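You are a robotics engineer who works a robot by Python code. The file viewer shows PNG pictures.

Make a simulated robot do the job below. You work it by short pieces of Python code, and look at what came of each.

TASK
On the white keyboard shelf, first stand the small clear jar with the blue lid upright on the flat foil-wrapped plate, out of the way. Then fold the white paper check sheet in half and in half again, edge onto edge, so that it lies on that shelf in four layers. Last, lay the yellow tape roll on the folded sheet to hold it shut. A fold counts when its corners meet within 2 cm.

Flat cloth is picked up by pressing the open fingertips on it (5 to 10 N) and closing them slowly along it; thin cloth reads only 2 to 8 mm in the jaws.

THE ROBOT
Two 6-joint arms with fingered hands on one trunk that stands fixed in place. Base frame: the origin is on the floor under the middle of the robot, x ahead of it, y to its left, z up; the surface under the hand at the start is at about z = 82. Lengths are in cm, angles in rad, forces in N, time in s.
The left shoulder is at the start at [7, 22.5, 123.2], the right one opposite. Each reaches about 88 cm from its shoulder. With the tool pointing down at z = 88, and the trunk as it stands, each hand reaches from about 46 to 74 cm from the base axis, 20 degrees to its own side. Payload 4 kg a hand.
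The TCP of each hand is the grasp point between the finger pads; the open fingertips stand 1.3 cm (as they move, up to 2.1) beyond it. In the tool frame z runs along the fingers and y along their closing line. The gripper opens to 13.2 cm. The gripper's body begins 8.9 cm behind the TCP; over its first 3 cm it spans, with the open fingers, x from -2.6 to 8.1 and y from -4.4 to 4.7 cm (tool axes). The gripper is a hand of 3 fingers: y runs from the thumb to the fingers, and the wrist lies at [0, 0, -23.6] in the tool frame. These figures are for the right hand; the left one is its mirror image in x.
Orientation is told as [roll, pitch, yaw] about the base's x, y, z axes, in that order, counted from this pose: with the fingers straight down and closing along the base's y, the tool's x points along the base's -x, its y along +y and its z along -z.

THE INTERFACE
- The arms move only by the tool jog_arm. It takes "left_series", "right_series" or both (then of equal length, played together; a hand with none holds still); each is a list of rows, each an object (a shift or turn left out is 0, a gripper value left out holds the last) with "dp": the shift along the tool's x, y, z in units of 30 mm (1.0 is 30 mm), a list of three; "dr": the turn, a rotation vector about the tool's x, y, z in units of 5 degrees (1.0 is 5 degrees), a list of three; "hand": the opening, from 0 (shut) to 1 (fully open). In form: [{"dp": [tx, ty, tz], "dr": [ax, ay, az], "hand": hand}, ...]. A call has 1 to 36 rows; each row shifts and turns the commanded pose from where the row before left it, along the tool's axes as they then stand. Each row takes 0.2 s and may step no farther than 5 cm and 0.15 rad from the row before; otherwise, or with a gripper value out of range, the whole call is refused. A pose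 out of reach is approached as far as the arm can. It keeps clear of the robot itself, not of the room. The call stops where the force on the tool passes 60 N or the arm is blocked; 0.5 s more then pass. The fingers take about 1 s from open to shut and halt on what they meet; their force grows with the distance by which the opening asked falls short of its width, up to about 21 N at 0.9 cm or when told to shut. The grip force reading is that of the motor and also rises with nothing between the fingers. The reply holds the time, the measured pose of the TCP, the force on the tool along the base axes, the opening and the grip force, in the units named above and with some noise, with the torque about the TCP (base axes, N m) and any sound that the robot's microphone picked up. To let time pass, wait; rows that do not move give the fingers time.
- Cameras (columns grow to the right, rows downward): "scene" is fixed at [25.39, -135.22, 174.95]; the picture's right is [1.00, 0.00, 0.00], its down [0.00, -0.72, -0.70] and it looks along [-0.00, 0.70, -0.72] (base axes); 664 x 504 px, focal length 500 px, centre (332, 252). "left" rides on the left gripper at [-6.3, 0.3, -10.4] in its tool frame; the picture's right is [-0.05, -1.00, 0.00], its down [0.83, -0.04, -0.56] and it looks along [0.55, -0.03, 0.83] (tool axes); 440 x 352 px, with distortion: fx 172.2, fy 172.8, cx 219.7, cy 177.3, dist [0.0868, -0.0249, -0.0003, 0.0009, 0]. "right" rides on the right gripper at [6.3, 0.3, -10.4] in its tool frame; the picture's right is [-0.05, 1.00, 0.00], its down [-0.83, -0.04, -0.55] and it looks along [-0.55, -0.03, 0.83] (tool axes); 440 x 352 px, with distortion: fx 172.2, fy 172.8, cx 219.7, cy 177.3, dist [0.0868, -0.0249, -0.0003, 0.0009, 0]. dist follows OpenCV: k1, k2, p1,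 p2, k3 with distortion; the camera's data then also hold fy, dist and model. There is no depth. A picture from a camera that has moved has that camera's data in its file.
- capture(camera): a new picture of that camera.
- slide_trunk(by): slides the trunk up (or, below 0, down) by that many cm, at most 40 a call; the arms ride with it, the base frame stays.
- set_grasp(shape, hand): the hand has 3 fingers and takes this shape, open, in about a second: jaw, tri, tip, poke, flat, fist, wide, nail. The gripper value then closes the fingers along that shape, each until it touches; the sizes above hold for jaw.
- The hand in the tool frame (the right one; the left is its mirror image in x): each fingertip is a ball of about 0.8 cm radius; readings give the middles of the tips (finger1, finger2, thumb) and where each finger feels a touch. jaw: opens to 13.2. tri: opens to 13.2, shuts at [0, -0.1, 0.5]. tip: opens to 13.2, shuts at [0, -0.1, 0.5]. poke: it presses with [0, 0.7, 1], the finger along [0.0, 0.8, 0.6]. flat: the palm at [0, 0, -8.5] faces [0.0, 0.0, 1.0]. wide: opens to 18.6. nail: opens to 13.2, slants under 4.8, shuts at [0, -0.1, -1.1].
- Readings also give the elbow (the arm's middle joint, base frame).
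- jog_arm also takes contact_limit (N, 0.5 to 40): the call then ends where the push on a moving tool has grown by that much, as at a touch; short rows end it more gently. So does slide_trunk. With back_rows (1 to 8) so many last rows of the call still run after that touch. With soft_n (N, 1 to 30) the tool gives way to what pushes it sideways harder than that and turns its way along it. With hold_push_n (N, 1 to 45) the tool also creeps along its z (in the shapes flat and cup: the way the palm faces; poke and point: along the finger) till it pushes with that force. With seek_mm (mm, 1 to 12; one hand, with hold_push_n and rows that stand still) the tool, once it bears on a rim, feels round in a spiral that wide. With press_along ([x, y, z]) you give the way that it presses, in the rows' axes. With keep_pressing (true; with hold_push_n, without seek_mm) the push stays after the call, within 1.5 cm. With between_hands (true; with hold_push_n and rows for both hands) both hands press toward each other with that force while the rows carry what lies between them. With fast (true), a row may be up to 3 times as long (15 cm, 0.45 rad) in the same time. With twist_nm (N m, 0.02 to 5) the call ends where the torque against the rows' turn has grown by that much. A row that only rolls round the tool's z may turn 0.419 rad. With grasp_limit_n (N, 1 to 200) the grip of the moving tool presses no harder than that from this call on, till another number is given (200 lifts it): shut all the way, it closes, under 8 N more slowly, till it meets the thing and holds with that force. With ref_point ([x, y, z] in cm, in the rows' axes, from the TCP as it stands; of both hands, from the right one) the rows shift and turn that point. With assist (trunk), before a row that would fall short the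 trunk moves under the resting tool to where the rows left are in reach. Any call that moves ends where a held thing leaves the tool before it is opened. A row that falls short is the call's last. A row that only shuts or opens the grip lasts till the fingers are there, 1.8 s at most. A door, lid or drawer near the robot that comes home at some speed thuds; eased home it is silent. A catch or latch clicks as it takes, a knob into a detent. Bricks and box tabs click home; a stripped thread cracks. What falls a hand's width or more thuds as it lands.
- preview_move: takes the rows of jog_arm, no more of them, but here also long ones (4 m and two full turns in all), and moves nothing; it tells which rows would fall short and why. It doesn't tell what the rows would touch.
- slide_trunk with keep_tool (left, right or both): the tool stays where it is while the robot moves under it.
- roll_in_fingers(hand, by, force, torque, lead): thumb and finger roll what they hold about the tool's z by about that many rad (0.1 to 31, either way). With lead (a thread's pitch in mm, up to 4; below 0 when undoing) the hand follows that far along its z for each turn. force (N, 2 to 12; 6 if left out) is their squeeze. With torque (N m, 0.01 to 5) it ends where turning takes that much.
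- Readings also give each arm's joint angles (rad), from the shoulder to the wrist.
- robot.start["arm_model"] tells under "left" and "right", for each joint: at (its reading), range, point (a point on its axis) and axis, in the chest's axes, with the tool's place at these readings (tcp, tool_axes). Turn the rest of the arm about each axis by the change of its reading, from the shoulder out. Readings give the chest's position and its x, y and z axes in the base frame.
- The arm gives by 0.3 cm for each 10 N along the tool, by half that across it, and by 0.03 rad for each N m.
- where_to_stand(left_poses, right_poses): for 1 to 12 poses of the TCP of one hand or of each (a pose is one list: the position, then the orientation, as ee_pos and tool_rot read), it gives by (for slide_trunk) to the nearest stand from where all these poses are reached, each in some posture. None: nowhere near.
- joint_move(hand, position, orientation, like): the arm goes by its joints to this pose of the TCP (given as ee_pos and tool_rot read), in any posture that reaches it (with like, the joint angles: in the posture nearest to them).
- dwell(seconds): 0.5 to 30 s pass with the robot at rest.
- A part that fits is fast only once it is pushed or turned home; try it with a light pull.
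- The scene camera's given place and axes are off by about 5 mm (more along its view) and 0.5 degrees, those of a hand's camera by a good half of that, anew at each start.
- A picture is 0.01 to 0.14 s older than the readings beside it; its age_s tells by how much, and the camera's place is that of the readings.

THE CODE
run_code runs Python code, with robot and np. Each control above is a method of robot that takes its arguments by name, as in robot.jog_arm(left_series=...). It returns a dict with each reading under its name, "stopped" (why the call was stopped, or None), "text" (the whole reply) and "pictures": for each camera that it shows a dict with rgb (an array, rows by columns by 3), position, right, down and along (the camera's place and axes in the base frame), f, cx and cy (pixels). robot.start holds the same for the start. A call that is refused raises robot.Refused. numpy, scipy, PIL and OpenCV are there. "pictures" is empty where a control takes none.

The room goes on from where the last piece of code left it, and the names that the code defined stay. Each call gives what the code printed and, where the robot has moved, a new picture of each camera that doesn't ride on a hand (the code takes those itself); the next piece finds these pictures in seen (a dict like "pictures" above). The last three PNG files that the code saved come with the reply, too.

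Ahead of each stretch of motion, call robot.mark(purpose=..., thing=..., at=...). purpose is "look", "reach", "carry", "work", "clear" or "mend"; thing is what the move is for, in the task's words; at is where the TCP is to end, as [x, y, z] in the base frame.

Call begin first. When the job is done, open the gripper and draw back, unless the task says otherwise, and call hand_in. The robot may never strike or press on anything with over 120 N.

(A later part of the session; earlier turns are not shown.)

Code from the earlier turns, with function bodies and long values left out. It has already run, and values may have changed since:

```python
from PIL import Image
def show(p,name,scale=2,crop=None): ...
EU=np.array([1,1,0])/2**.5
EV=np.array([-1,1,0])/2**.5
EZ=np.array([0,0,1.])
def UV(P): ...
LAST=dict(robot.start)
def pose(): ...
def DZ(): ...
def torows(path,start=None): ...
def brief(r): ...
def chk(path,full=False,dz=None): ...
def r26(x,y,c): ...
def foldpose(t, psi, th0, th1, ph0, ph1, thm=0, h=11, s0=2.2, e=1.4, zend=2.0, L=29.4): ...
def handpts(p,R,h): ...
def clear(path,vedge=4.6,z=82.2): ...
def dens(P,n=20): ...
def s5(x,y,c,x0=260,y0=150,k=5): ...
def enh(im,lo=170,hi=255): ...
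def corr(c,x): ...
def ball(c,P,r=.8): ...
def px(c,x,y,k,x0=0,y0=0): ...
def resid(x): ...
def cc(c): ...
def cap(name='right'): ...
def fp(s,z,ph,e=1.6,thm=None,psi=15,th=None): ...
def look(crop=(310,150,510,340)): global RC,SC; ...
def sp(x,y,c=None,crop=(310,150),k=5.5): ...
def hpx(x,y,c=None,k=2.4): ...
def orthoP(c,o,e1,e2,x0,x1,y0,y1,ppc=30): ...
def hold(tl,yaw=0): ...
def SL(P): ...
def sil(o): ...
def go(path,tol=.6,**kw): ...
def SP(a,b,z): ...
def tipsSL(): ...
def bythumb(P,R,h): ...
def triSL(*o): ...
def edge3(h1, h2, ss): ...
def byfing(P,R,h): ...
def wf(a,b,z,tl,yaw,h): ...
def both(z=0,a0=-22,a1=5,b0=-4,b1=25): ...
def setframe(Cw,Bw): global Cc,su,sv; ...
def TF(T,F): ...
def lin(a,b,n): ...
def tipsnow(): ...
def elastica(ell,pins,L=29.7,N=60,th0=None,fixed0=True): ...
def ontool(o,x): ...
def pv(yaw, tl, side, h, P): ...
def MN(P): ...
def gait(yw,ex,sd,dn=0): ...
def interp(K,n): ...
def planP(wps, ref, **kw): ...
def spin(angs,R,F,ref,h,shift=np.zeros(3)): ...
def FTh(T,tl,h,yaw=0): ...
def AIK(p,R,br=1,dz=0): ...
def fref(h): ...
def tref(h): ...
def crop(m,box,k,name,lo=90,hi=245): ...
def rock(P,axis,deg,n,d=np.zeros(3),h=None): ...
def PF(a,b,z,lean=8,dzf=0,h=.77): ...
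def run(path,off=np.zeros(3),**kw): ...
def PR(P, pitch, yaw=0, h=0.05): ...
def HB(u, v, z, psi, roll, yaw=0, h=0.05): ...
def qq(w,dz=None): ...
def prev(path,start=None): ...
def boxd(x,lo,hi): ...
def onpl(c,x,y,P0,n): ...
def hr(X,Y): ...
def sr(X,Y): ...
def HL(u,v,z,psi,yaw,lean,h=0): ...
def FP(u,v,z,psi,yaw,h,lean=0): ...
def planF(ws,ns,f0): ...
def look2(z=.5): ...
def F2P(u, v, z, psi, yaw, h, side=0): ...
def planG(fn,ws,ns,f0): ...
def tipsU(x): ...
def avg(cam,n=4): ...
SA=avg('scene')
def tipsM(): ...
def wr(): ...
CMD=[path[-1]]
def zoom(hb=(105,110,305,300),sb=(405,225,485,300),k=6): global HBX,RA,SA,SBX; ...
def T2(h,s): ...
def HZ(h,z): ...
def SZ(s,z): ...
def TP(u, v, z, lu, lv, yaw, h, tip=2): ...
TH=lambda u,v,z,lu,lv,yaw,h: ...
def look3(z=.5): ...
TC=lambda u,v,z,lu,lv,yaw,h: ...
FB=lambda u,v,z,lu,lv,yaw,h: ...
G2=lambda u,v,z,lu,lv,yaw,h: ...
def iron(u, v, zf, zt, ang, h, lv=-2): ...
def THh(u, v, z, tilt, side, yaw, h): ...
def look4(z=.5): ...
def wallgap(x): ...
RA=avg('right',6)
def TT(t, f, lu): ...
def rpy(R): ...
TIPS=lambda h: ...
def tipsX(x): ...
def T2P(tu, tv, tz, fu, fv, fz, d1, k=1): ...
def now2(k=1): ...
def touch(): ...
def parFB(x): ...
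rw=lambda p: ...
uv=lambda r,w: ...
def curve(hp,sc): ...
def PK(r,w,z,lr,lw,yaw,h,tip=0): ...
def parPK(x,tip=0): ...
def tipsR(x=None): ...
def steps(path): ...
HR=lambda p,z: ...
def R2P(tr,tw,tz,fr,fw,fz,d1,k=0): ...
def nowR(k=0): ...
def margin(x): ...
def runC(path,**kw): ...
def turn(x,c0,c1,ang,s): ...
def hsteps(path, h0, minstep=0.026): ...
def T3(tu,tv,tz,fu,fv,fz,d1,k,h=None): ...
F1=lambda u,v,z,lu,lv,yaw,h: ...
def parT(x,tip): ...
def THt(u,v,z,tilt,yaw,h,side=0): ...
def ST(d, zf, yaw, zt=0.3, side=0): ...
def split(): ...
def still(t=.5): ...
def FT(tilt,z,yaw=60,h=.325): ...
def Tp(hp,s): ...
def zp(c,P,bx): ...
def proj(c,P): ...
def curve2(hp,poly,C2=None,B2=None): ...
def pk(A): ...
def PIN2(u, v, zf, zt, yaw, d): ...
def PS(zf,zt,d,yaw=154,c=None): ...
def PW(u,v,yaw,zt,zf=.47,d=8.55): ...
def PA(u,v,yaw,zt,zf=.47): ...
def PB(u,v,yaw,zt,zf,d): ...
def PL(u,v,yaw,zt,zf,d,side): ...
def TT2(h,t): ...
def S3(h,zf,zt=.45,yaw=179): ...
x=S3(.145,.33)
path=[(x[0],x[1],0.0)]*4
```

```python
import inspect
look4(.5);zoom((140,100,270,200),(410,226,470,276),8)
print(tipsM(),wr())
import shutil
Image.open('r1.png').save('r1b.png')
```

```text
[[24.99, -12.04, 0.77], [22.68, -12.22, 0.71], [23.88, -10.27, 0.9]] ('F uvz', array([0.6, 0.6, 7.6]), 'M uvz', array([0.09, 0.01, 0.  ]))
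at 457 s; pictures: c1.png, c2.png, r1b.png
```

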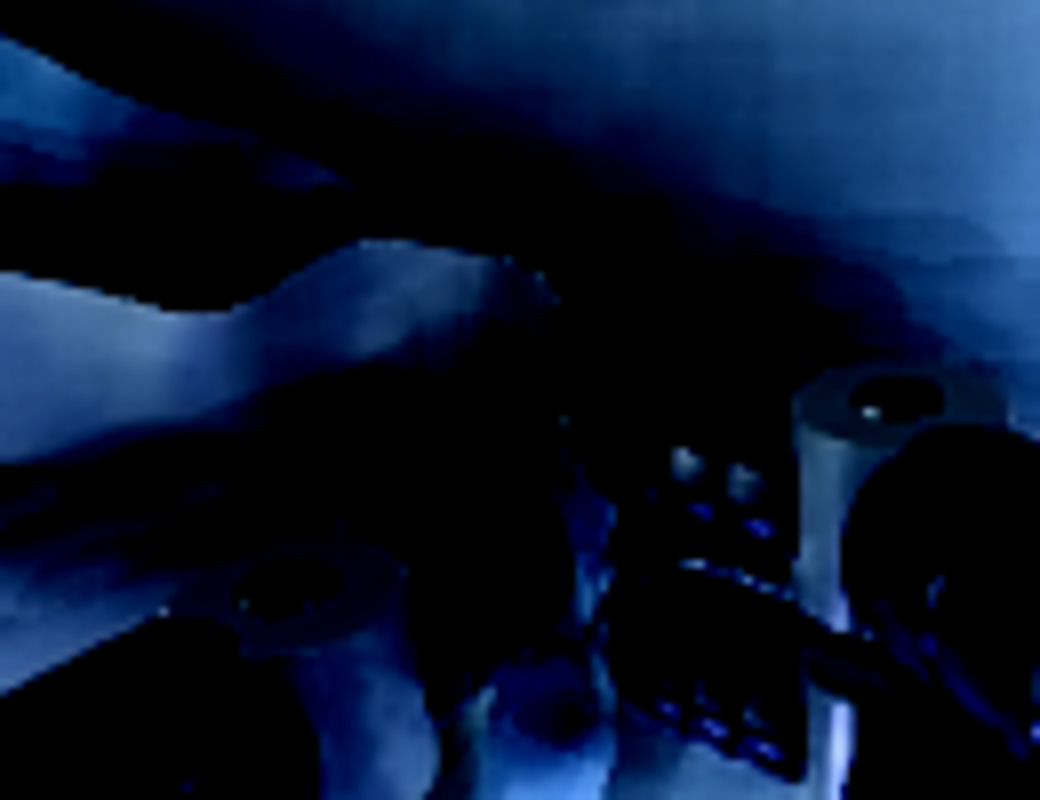

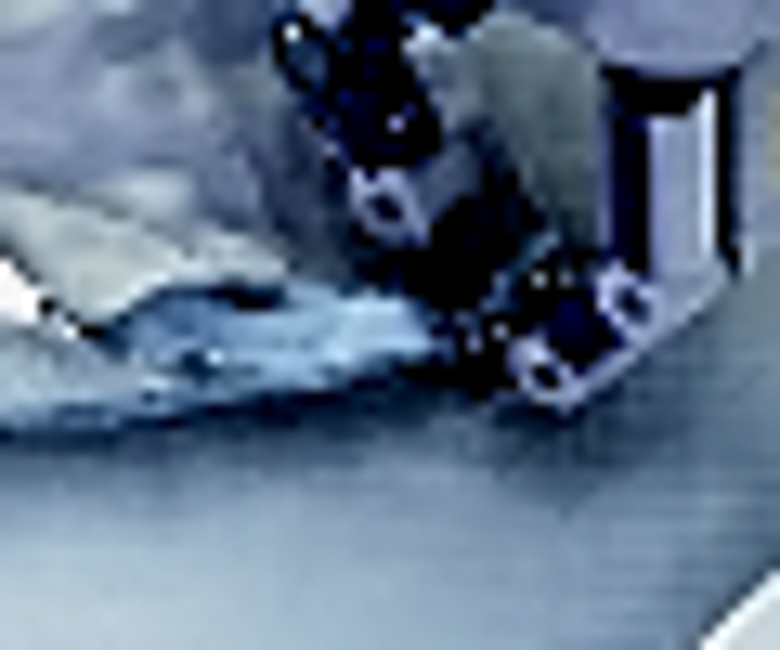

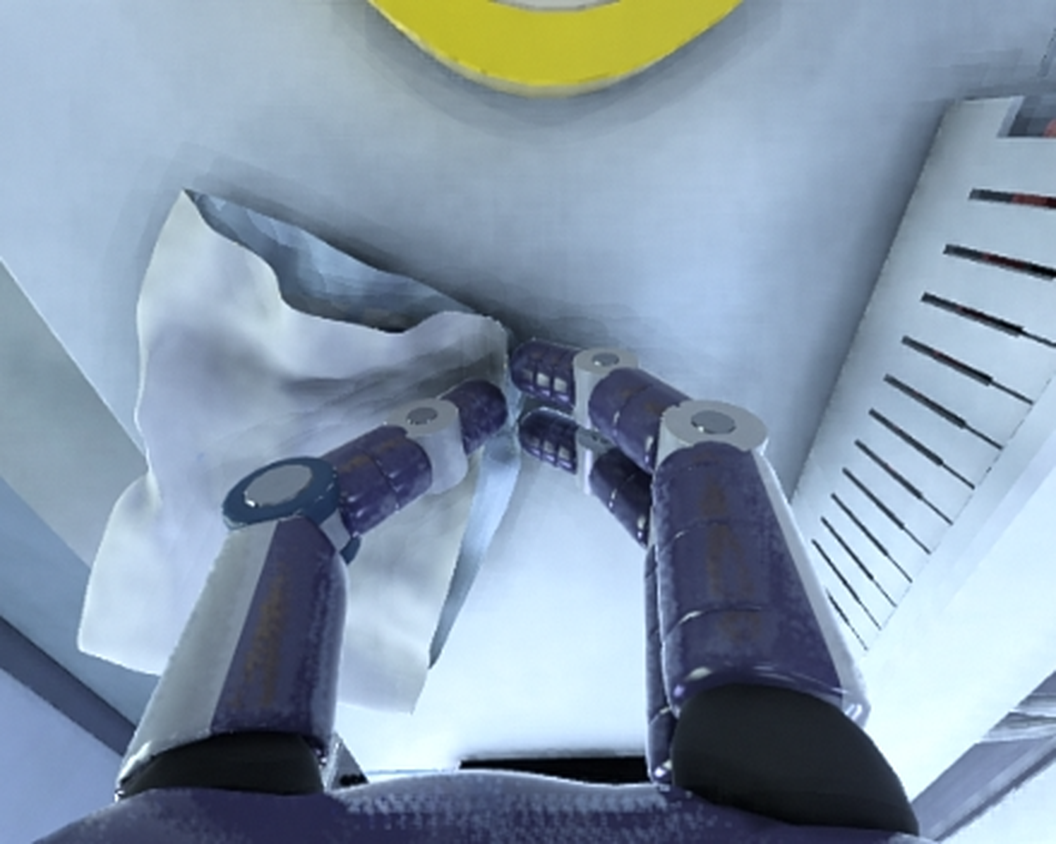

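```python
look4(.5)
crop(RA['m'],(160,110,260,200),10,'c1.png',30,230)
```

```text
at 457 s; pictures: s.png, o1.png, c1.png
```

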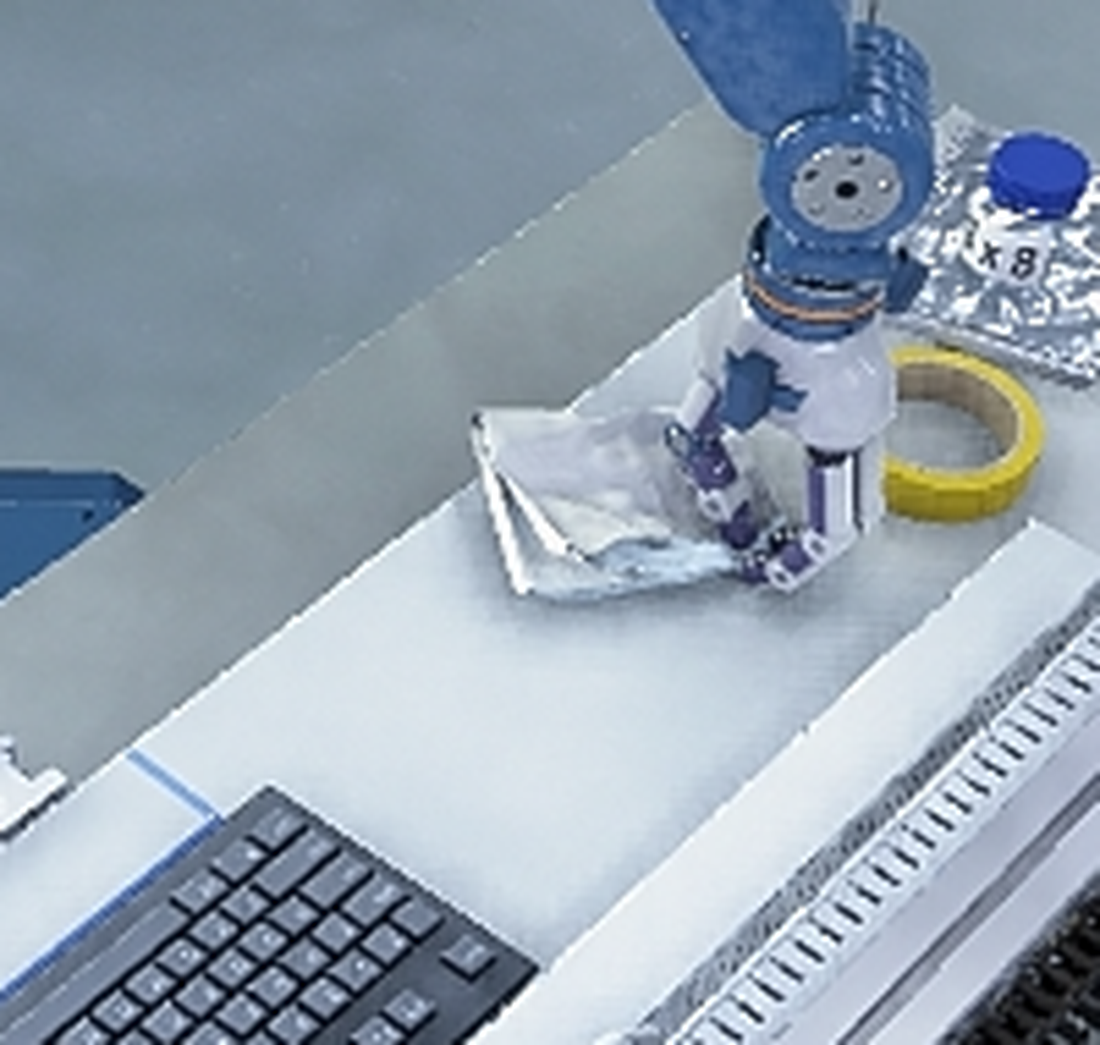

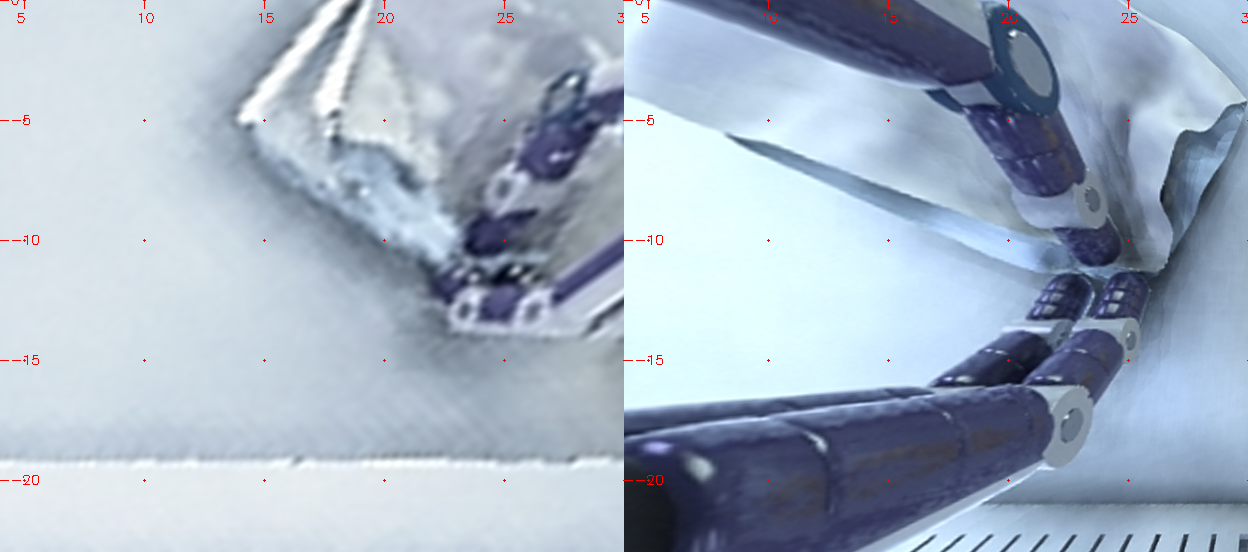

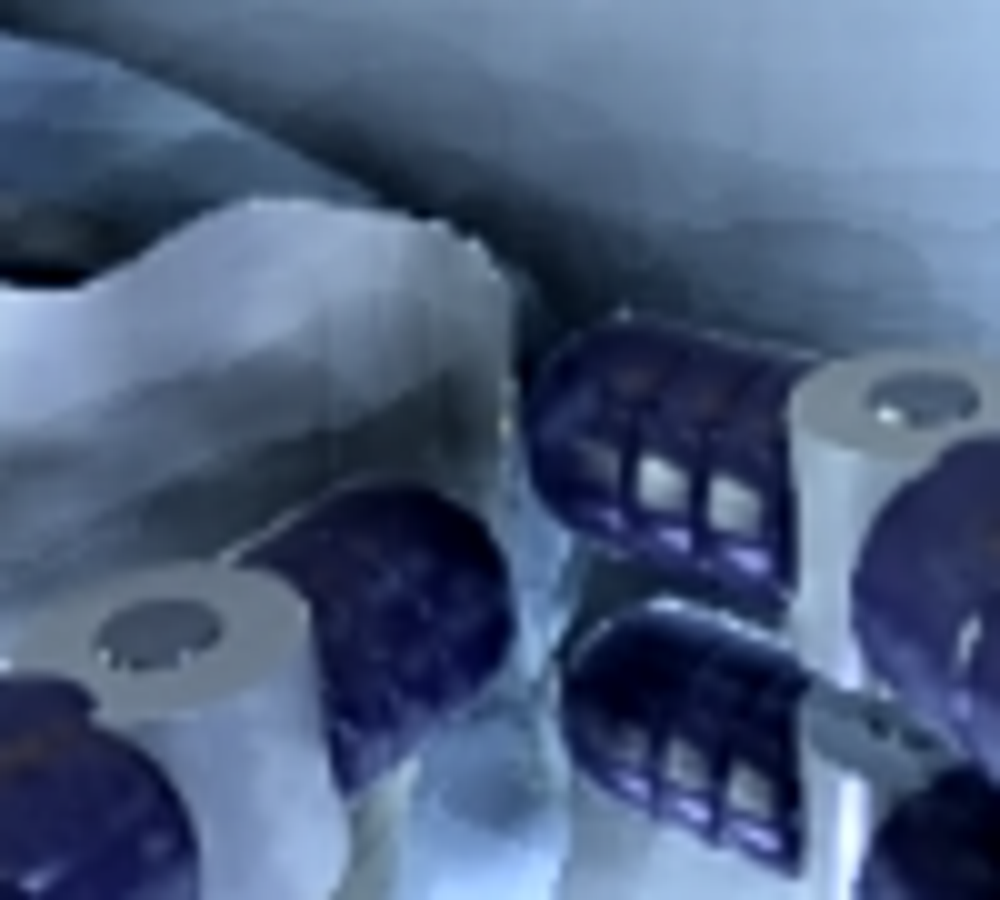

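```python
print(parFB(CMD[0]))
x0=CMD[0]
def sh(x,du,dv,dz,h=None): return (x[0]+du*EU+dv*EV+dz*EZ,x[1],x[2] if h is None else h)
for du,dv in [(-3,-1.5),(-3,-2),(-3,-2.5),(-2,-2)]:
    x=sh(x0,du,dv,.3)
    print(du,dv,margin(x),[wallgap(sh(x,0,-.5,.3,h)) for h in (0,.15,.3,.4,.5)])
path=[sh(x0,0,0,.15),sh(x0,-.3,-.2,.25),sh(x0,-1,-.7,.3),sh(x0,-2,-1.4,.3),sh(x0,-2.7,-1.9,.3),sh(x0,-3,-2,.3)]
prev(path,CMD[0][:2])
```

```text
(np.float64(23.917201987952275), np.float64(-11.178996851778875), np.float64(0.8596634245460137), np.float64(-0.005503325706060707), np.float64(-0.31528531854164454), np.float64(179.0), 0.0)
-3 -1.5 (0.18, 2.68) [3.23, 2.69, 2.14, 1.78, 1.42]
-3 -2 (0.16, 2.7) [2.73, 2.19, 1.64, 1.28, 0.92]
-3 -2.5 (0.14, 2.72) [2.23, 1.69, 1.14, 0.78, 0.42]
-2 -2 (0.13, 2.73) [2.73, 2.19, 1.64, 1.28, 0.92]
every row is in reach
at 457 s; pictures: scene
```

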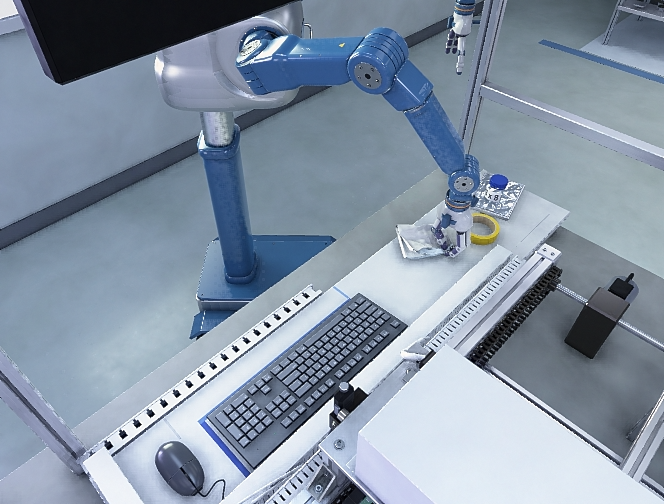

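```python
robot.mark(purpose='carry',thing='white paper check sheet',at=path[-1][0].tolist())
r=runC(path)
look4(.5)
```

```text
t 458.2 stop None w 0.65 gf 10.1 q [2.053, 0.656, 0.0, 1.33, 2.698, 0.663, -2.588]
[[22.06, -13.96, 0.83], [19.56, -14.07, 0.7], [20.92, -12.62, 0.92]] ('F uvz', array([0.8, 0.1, 2.7]), 'M uvz', array([ 0.03, -0.03,  0.04])) mean None touch None
at 458 s; pictures: scene, r1.png, s.png, o1.png
```

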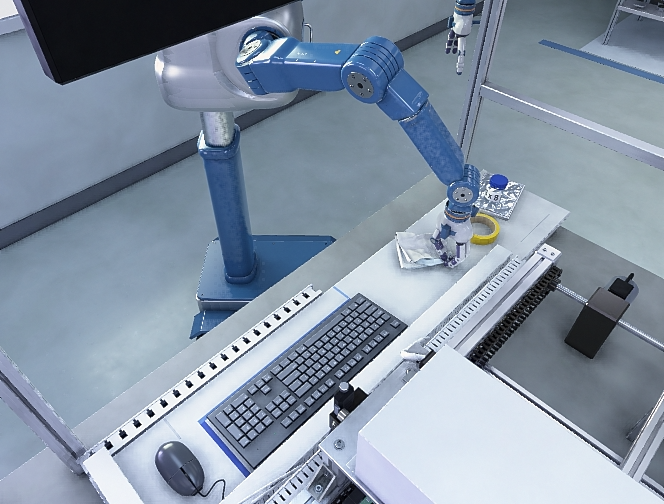

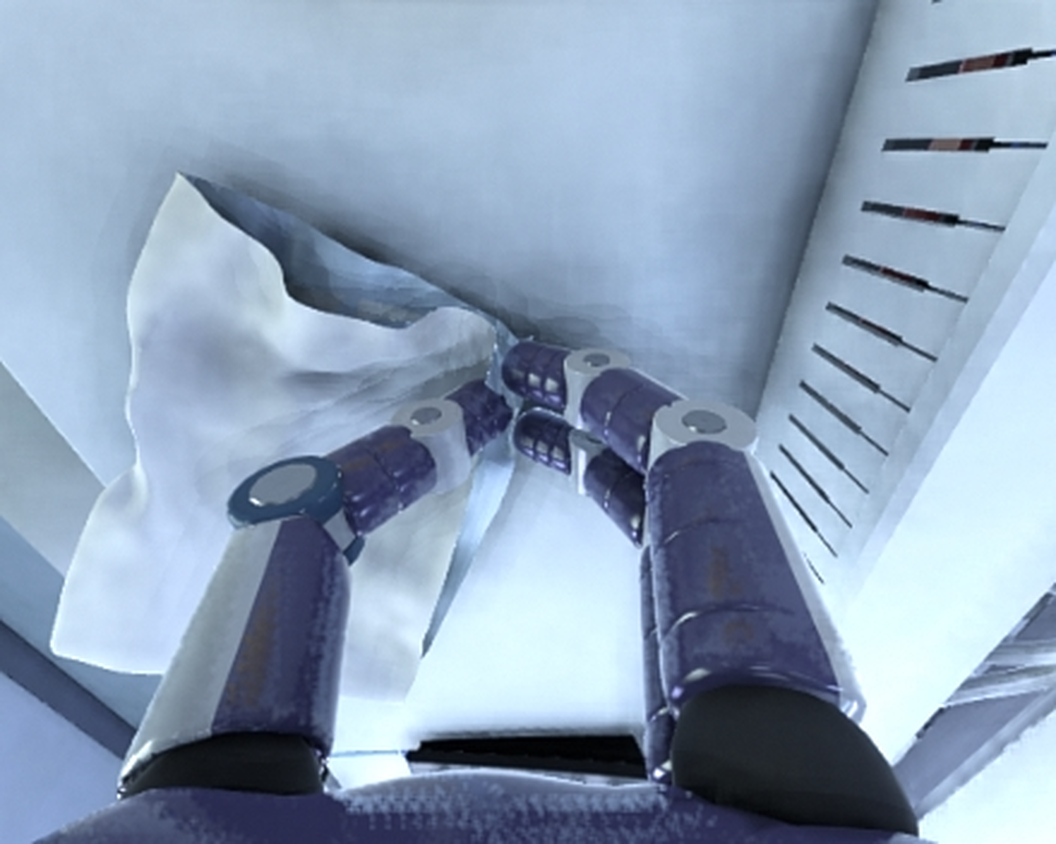

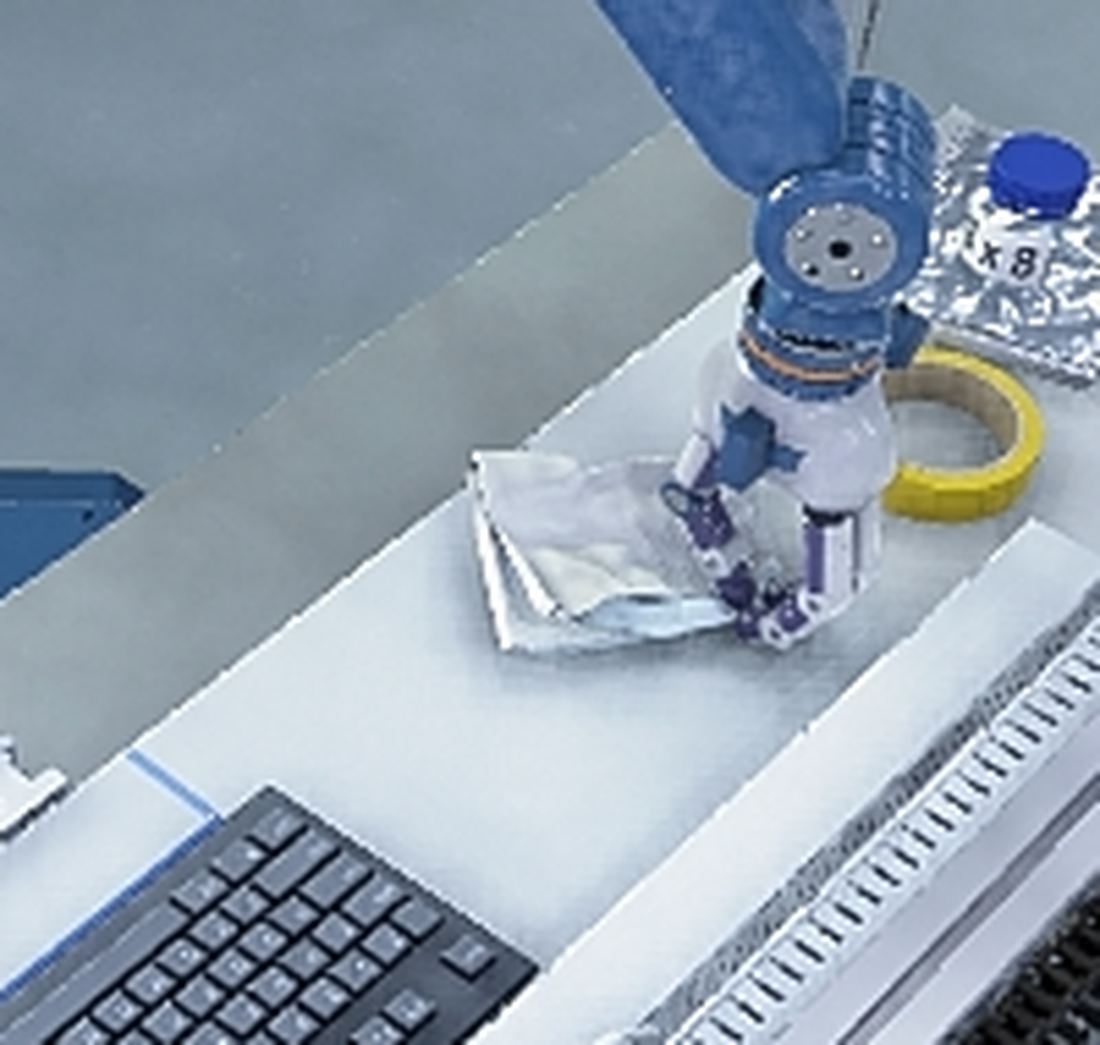

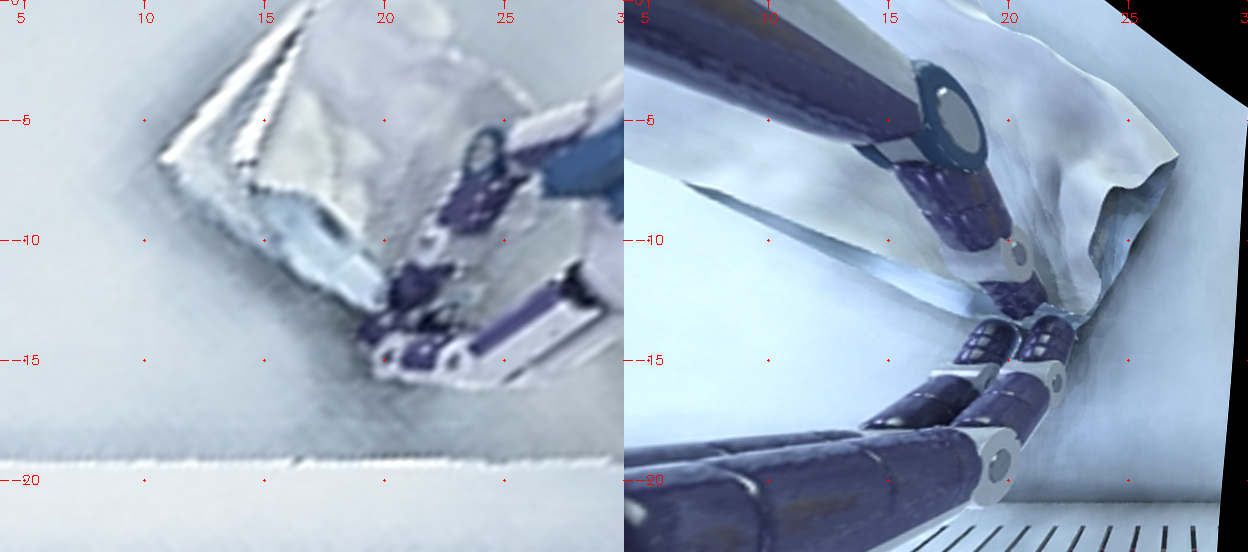

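```python
still(.5);zoom((160,110,260,200),(405,235,470,285),10);crop(RA['m'],(160,110,260,200),10,'c1.png',30,230)
```

```text
t 458.7 w 0.53 [[1.21, 0.57, 0.32], [-1.29, 0.72, 0.43], [0.06, -0.75, 0.22]]
[[22.06, -13.96, 0.85], [19.56, -14.07, 0.72], [20.92, -12.62, 0.94]] ('F uvz', array([ 0.1, -0.1,  3.2]), 'M uvz', array([ 0.06,  0.01, -0.02])) fingers -2.5 thumb 5.8
at 459 s; pictures: scene, c2.png, c1.png
```

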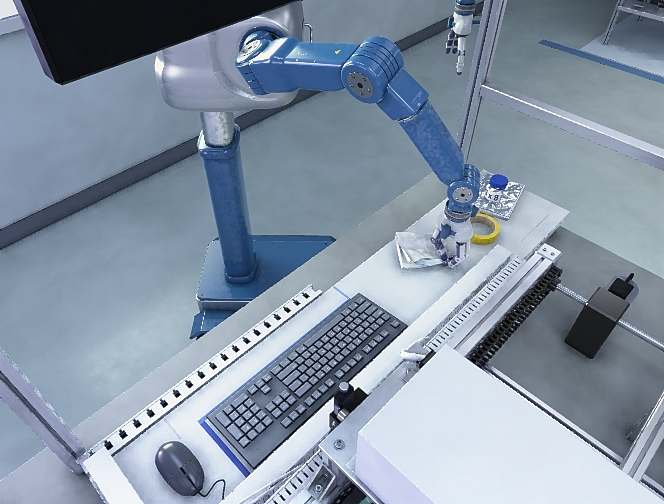

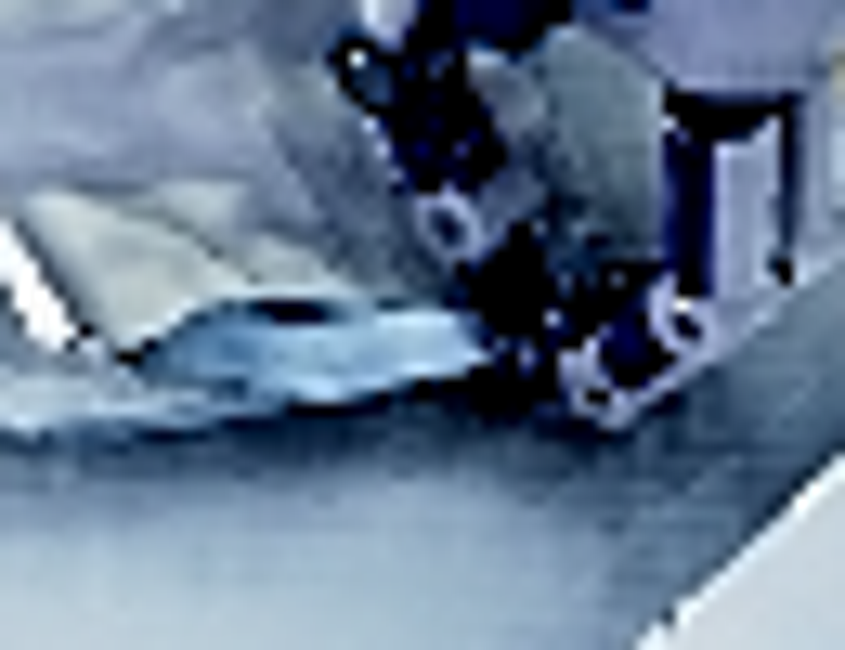

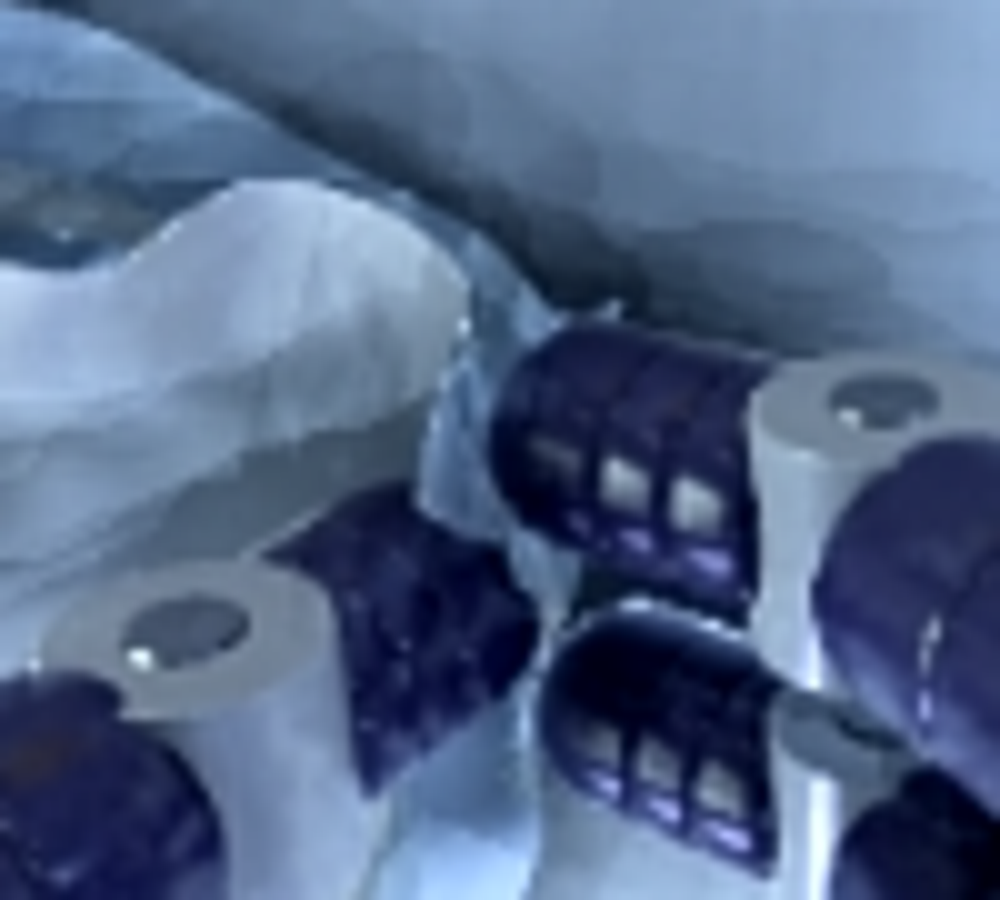

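```python
print(HZ((615,305),.1),HZ((465,290),1.3),HZ((425,490),1.3))
p=parFB(CMD[0]);print(np.round(p,2))
u,v,z=p[:3]
path=[FB(u,v-.2,z+.2,0,0,179,.1),FB(u,v-.5,z+.5,0,0,179,.14),FB(u,v-.6,z+1.2,0,0,179,.14),FB(u,v-.6,z+2.5,0,0,178,.14),FB(u,v-.4,z+4,0,0,175,.14),FB(u+.3,v,z+5,0,0,169,.14),FB(u+.6,v+.3,z+5.3,0,0,162,.14),FB(u+.8,v+.4,z+5.3,0,0,157,.14)]
print([margin(x)[0] for x in path],[wallgap((x[0],x[1],.4)) for x in path],steps(path))
robot.mark(purpose='clear',thing='white paper check sheet',at=path[-1][0].tolist())
r=runC(path)
look4(.5)
```

```text
[ 22.7 -14.1] [ 23.3 -13.2] [ 21.9 -12.7]
[ 20.92 -13.18   1.16  -0.01  -0.32 179.     0.  ]
[0.17, 0.16, 0.18, 0.21, 0.24, 0.27, 0.28, 0.27] [1.6, 1.3, 1.2, 1.52, 3.07, 3.4, 3.66, 3.77] 0.122
t 460.6 stop None w 1.89 gf 0.1 q [2.21, 0.67, 0.0, 1.424, 2.571, 0.73, -2.089]
[[22.12, -14.78, 5.67], [19.95, -13.91, 5.73], [22.37, -11.06, 5.84]] ('F uvz', array([-0.4, -0.4,  0.4]), 'M uvz', array([0.01, 0.03, 0.02])) mean None touch None
at 461 s; pictures: scene, r1.png, s.png, o1.png
```

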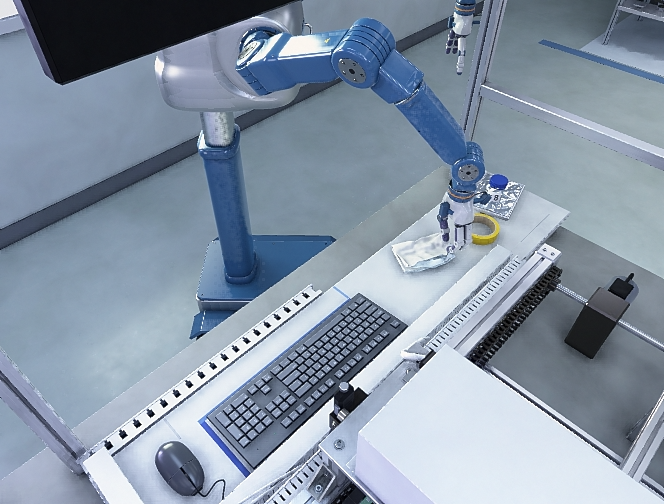

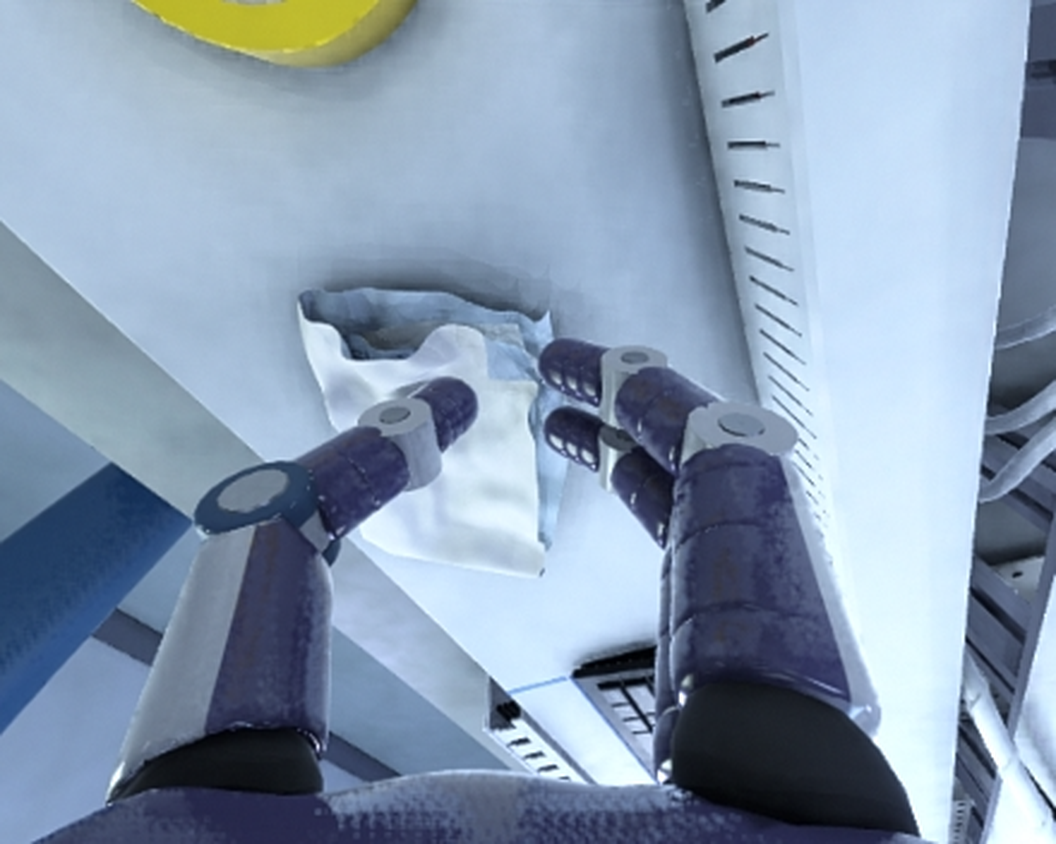

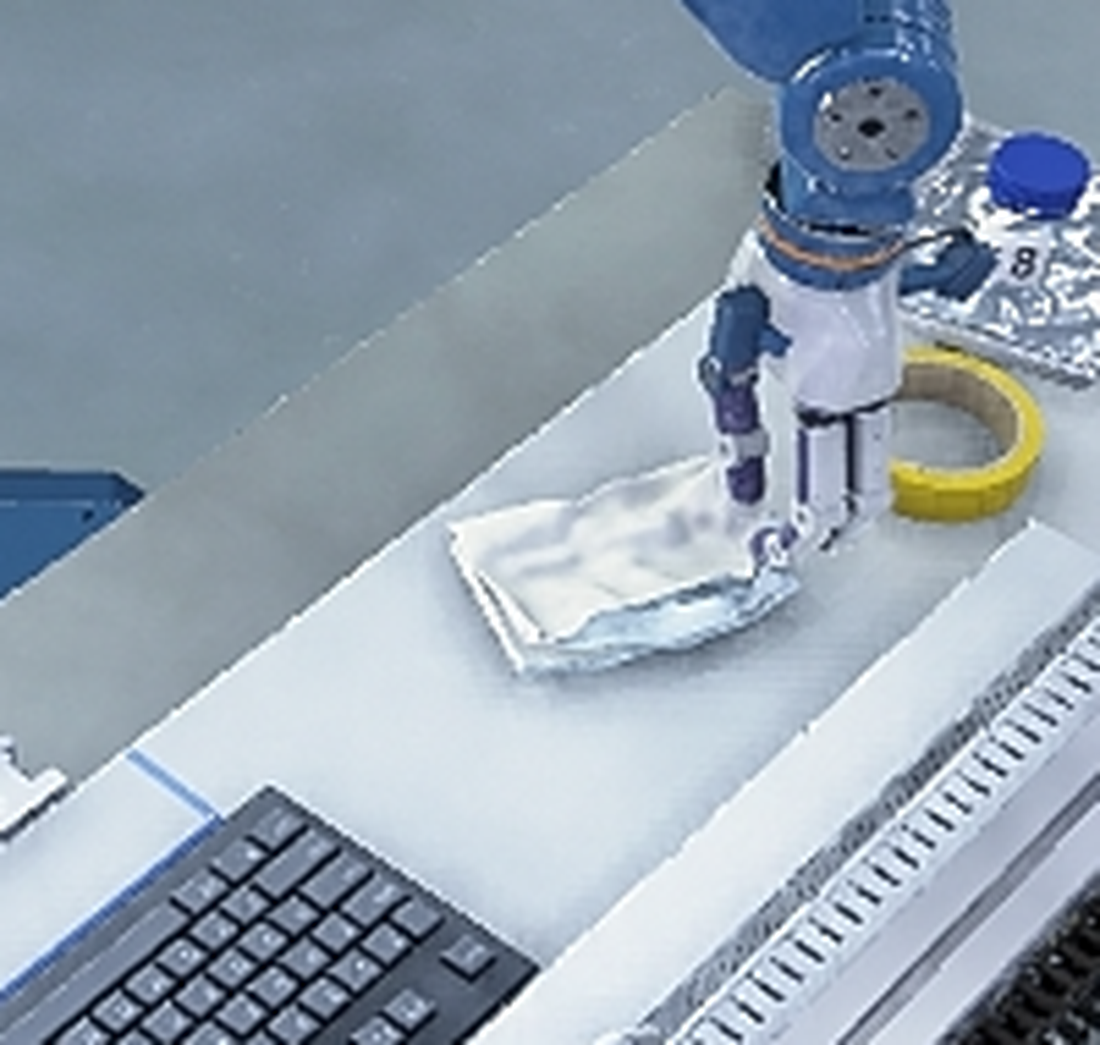

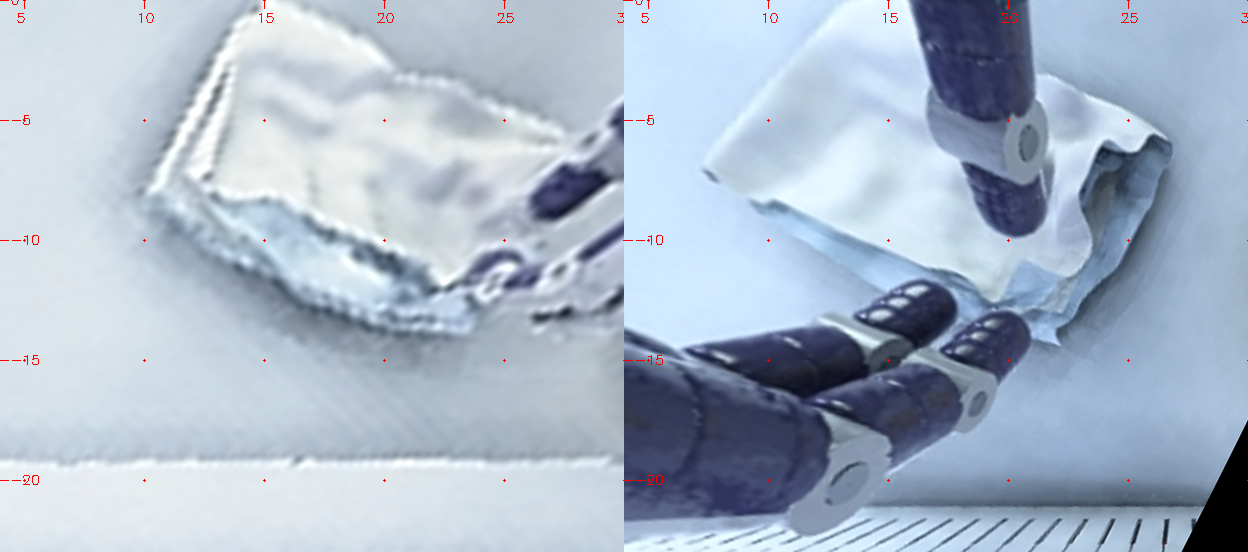

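```python
zoom((170,112,250,182),(425,232,470,275),13);crop(RA['m'],(170,112,250,182),13,'c1.png',80,250)
```

```text
at 461 s; pictures: c2.png, c1.png
```

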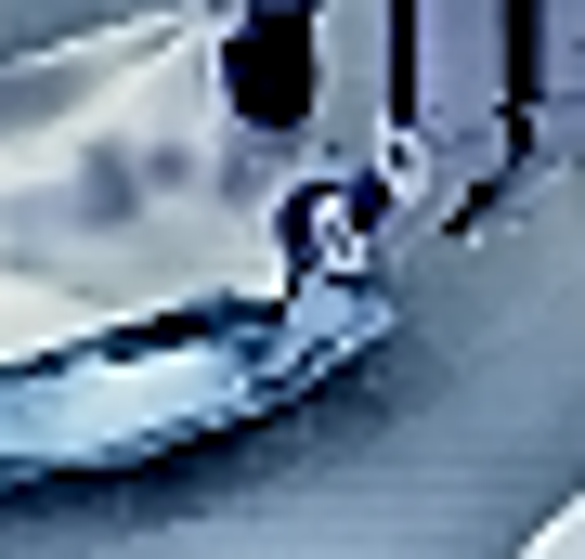

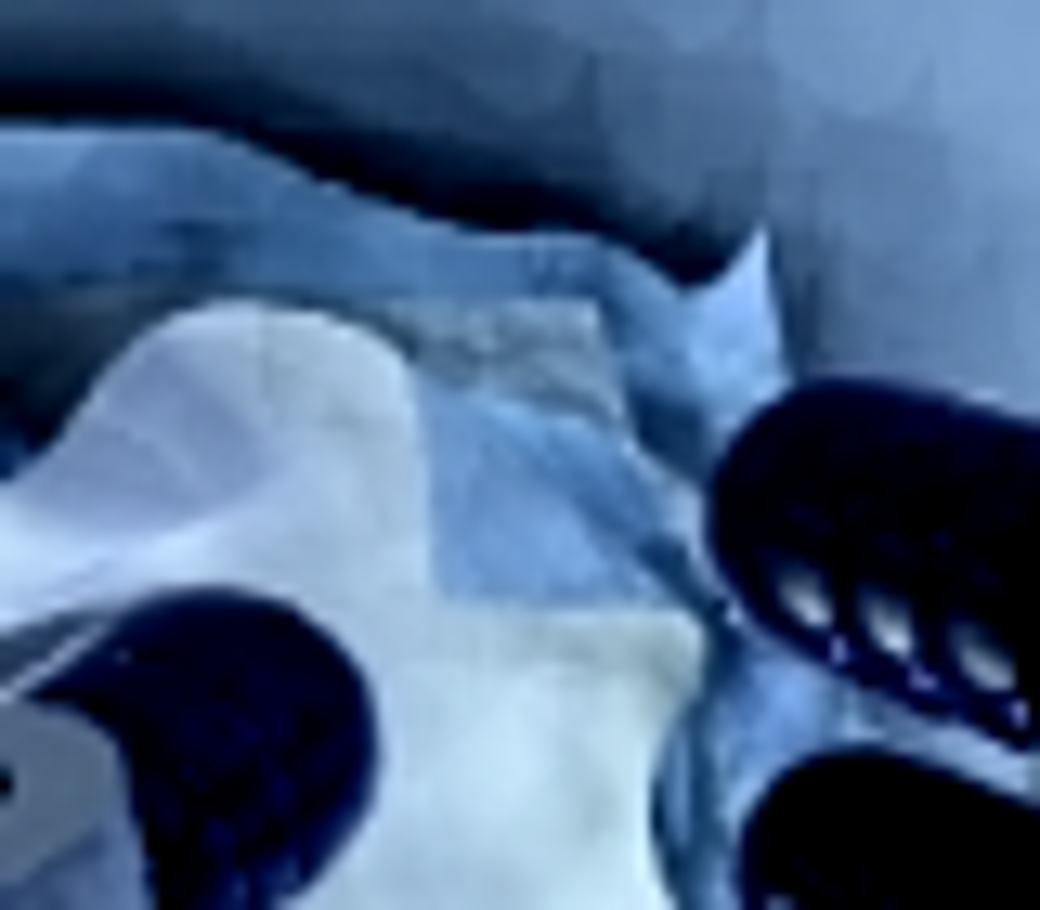

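```python
RAtop,HBXtop=RA,HBX;SAtop=SA
p=parFB(CMD[0])
path=planG(FB,[(25.5,-13.2,5.6,20,0,157,.36)],[6],p)
print([margin(x)[0] for x in path],[wallgap(x) for x in path],steps(path))
robot.mark(purpose='look',thing='white paper check sheet',at=path[-1][0].tolist())
r=runC(path)
look4(.5)
```

```text
[0.26, 0.25, 0.24, 0.23, 0.23, 0.22] [5.05, 4.76, 4.47, 4.18, 3.88, 3.59] 0.058
t 462.1 stop None w 4.7 gf 0.1 q [1.951, 0.347, 0.0, 1.101, 2.635, 1.035, -1.962]
[[25.12, -16.52, 5.0], [22.98, -15.57, 5.7], [26.44, -10.09, 4.59]] ('F uvz', array([ 0.4, -0.2, -0.2]), 'M uvz', array([0.  , 0.03, 0.02])) mean None touch None
at 462 s; pictures: scene, r1.png, s.png, o1.png
```

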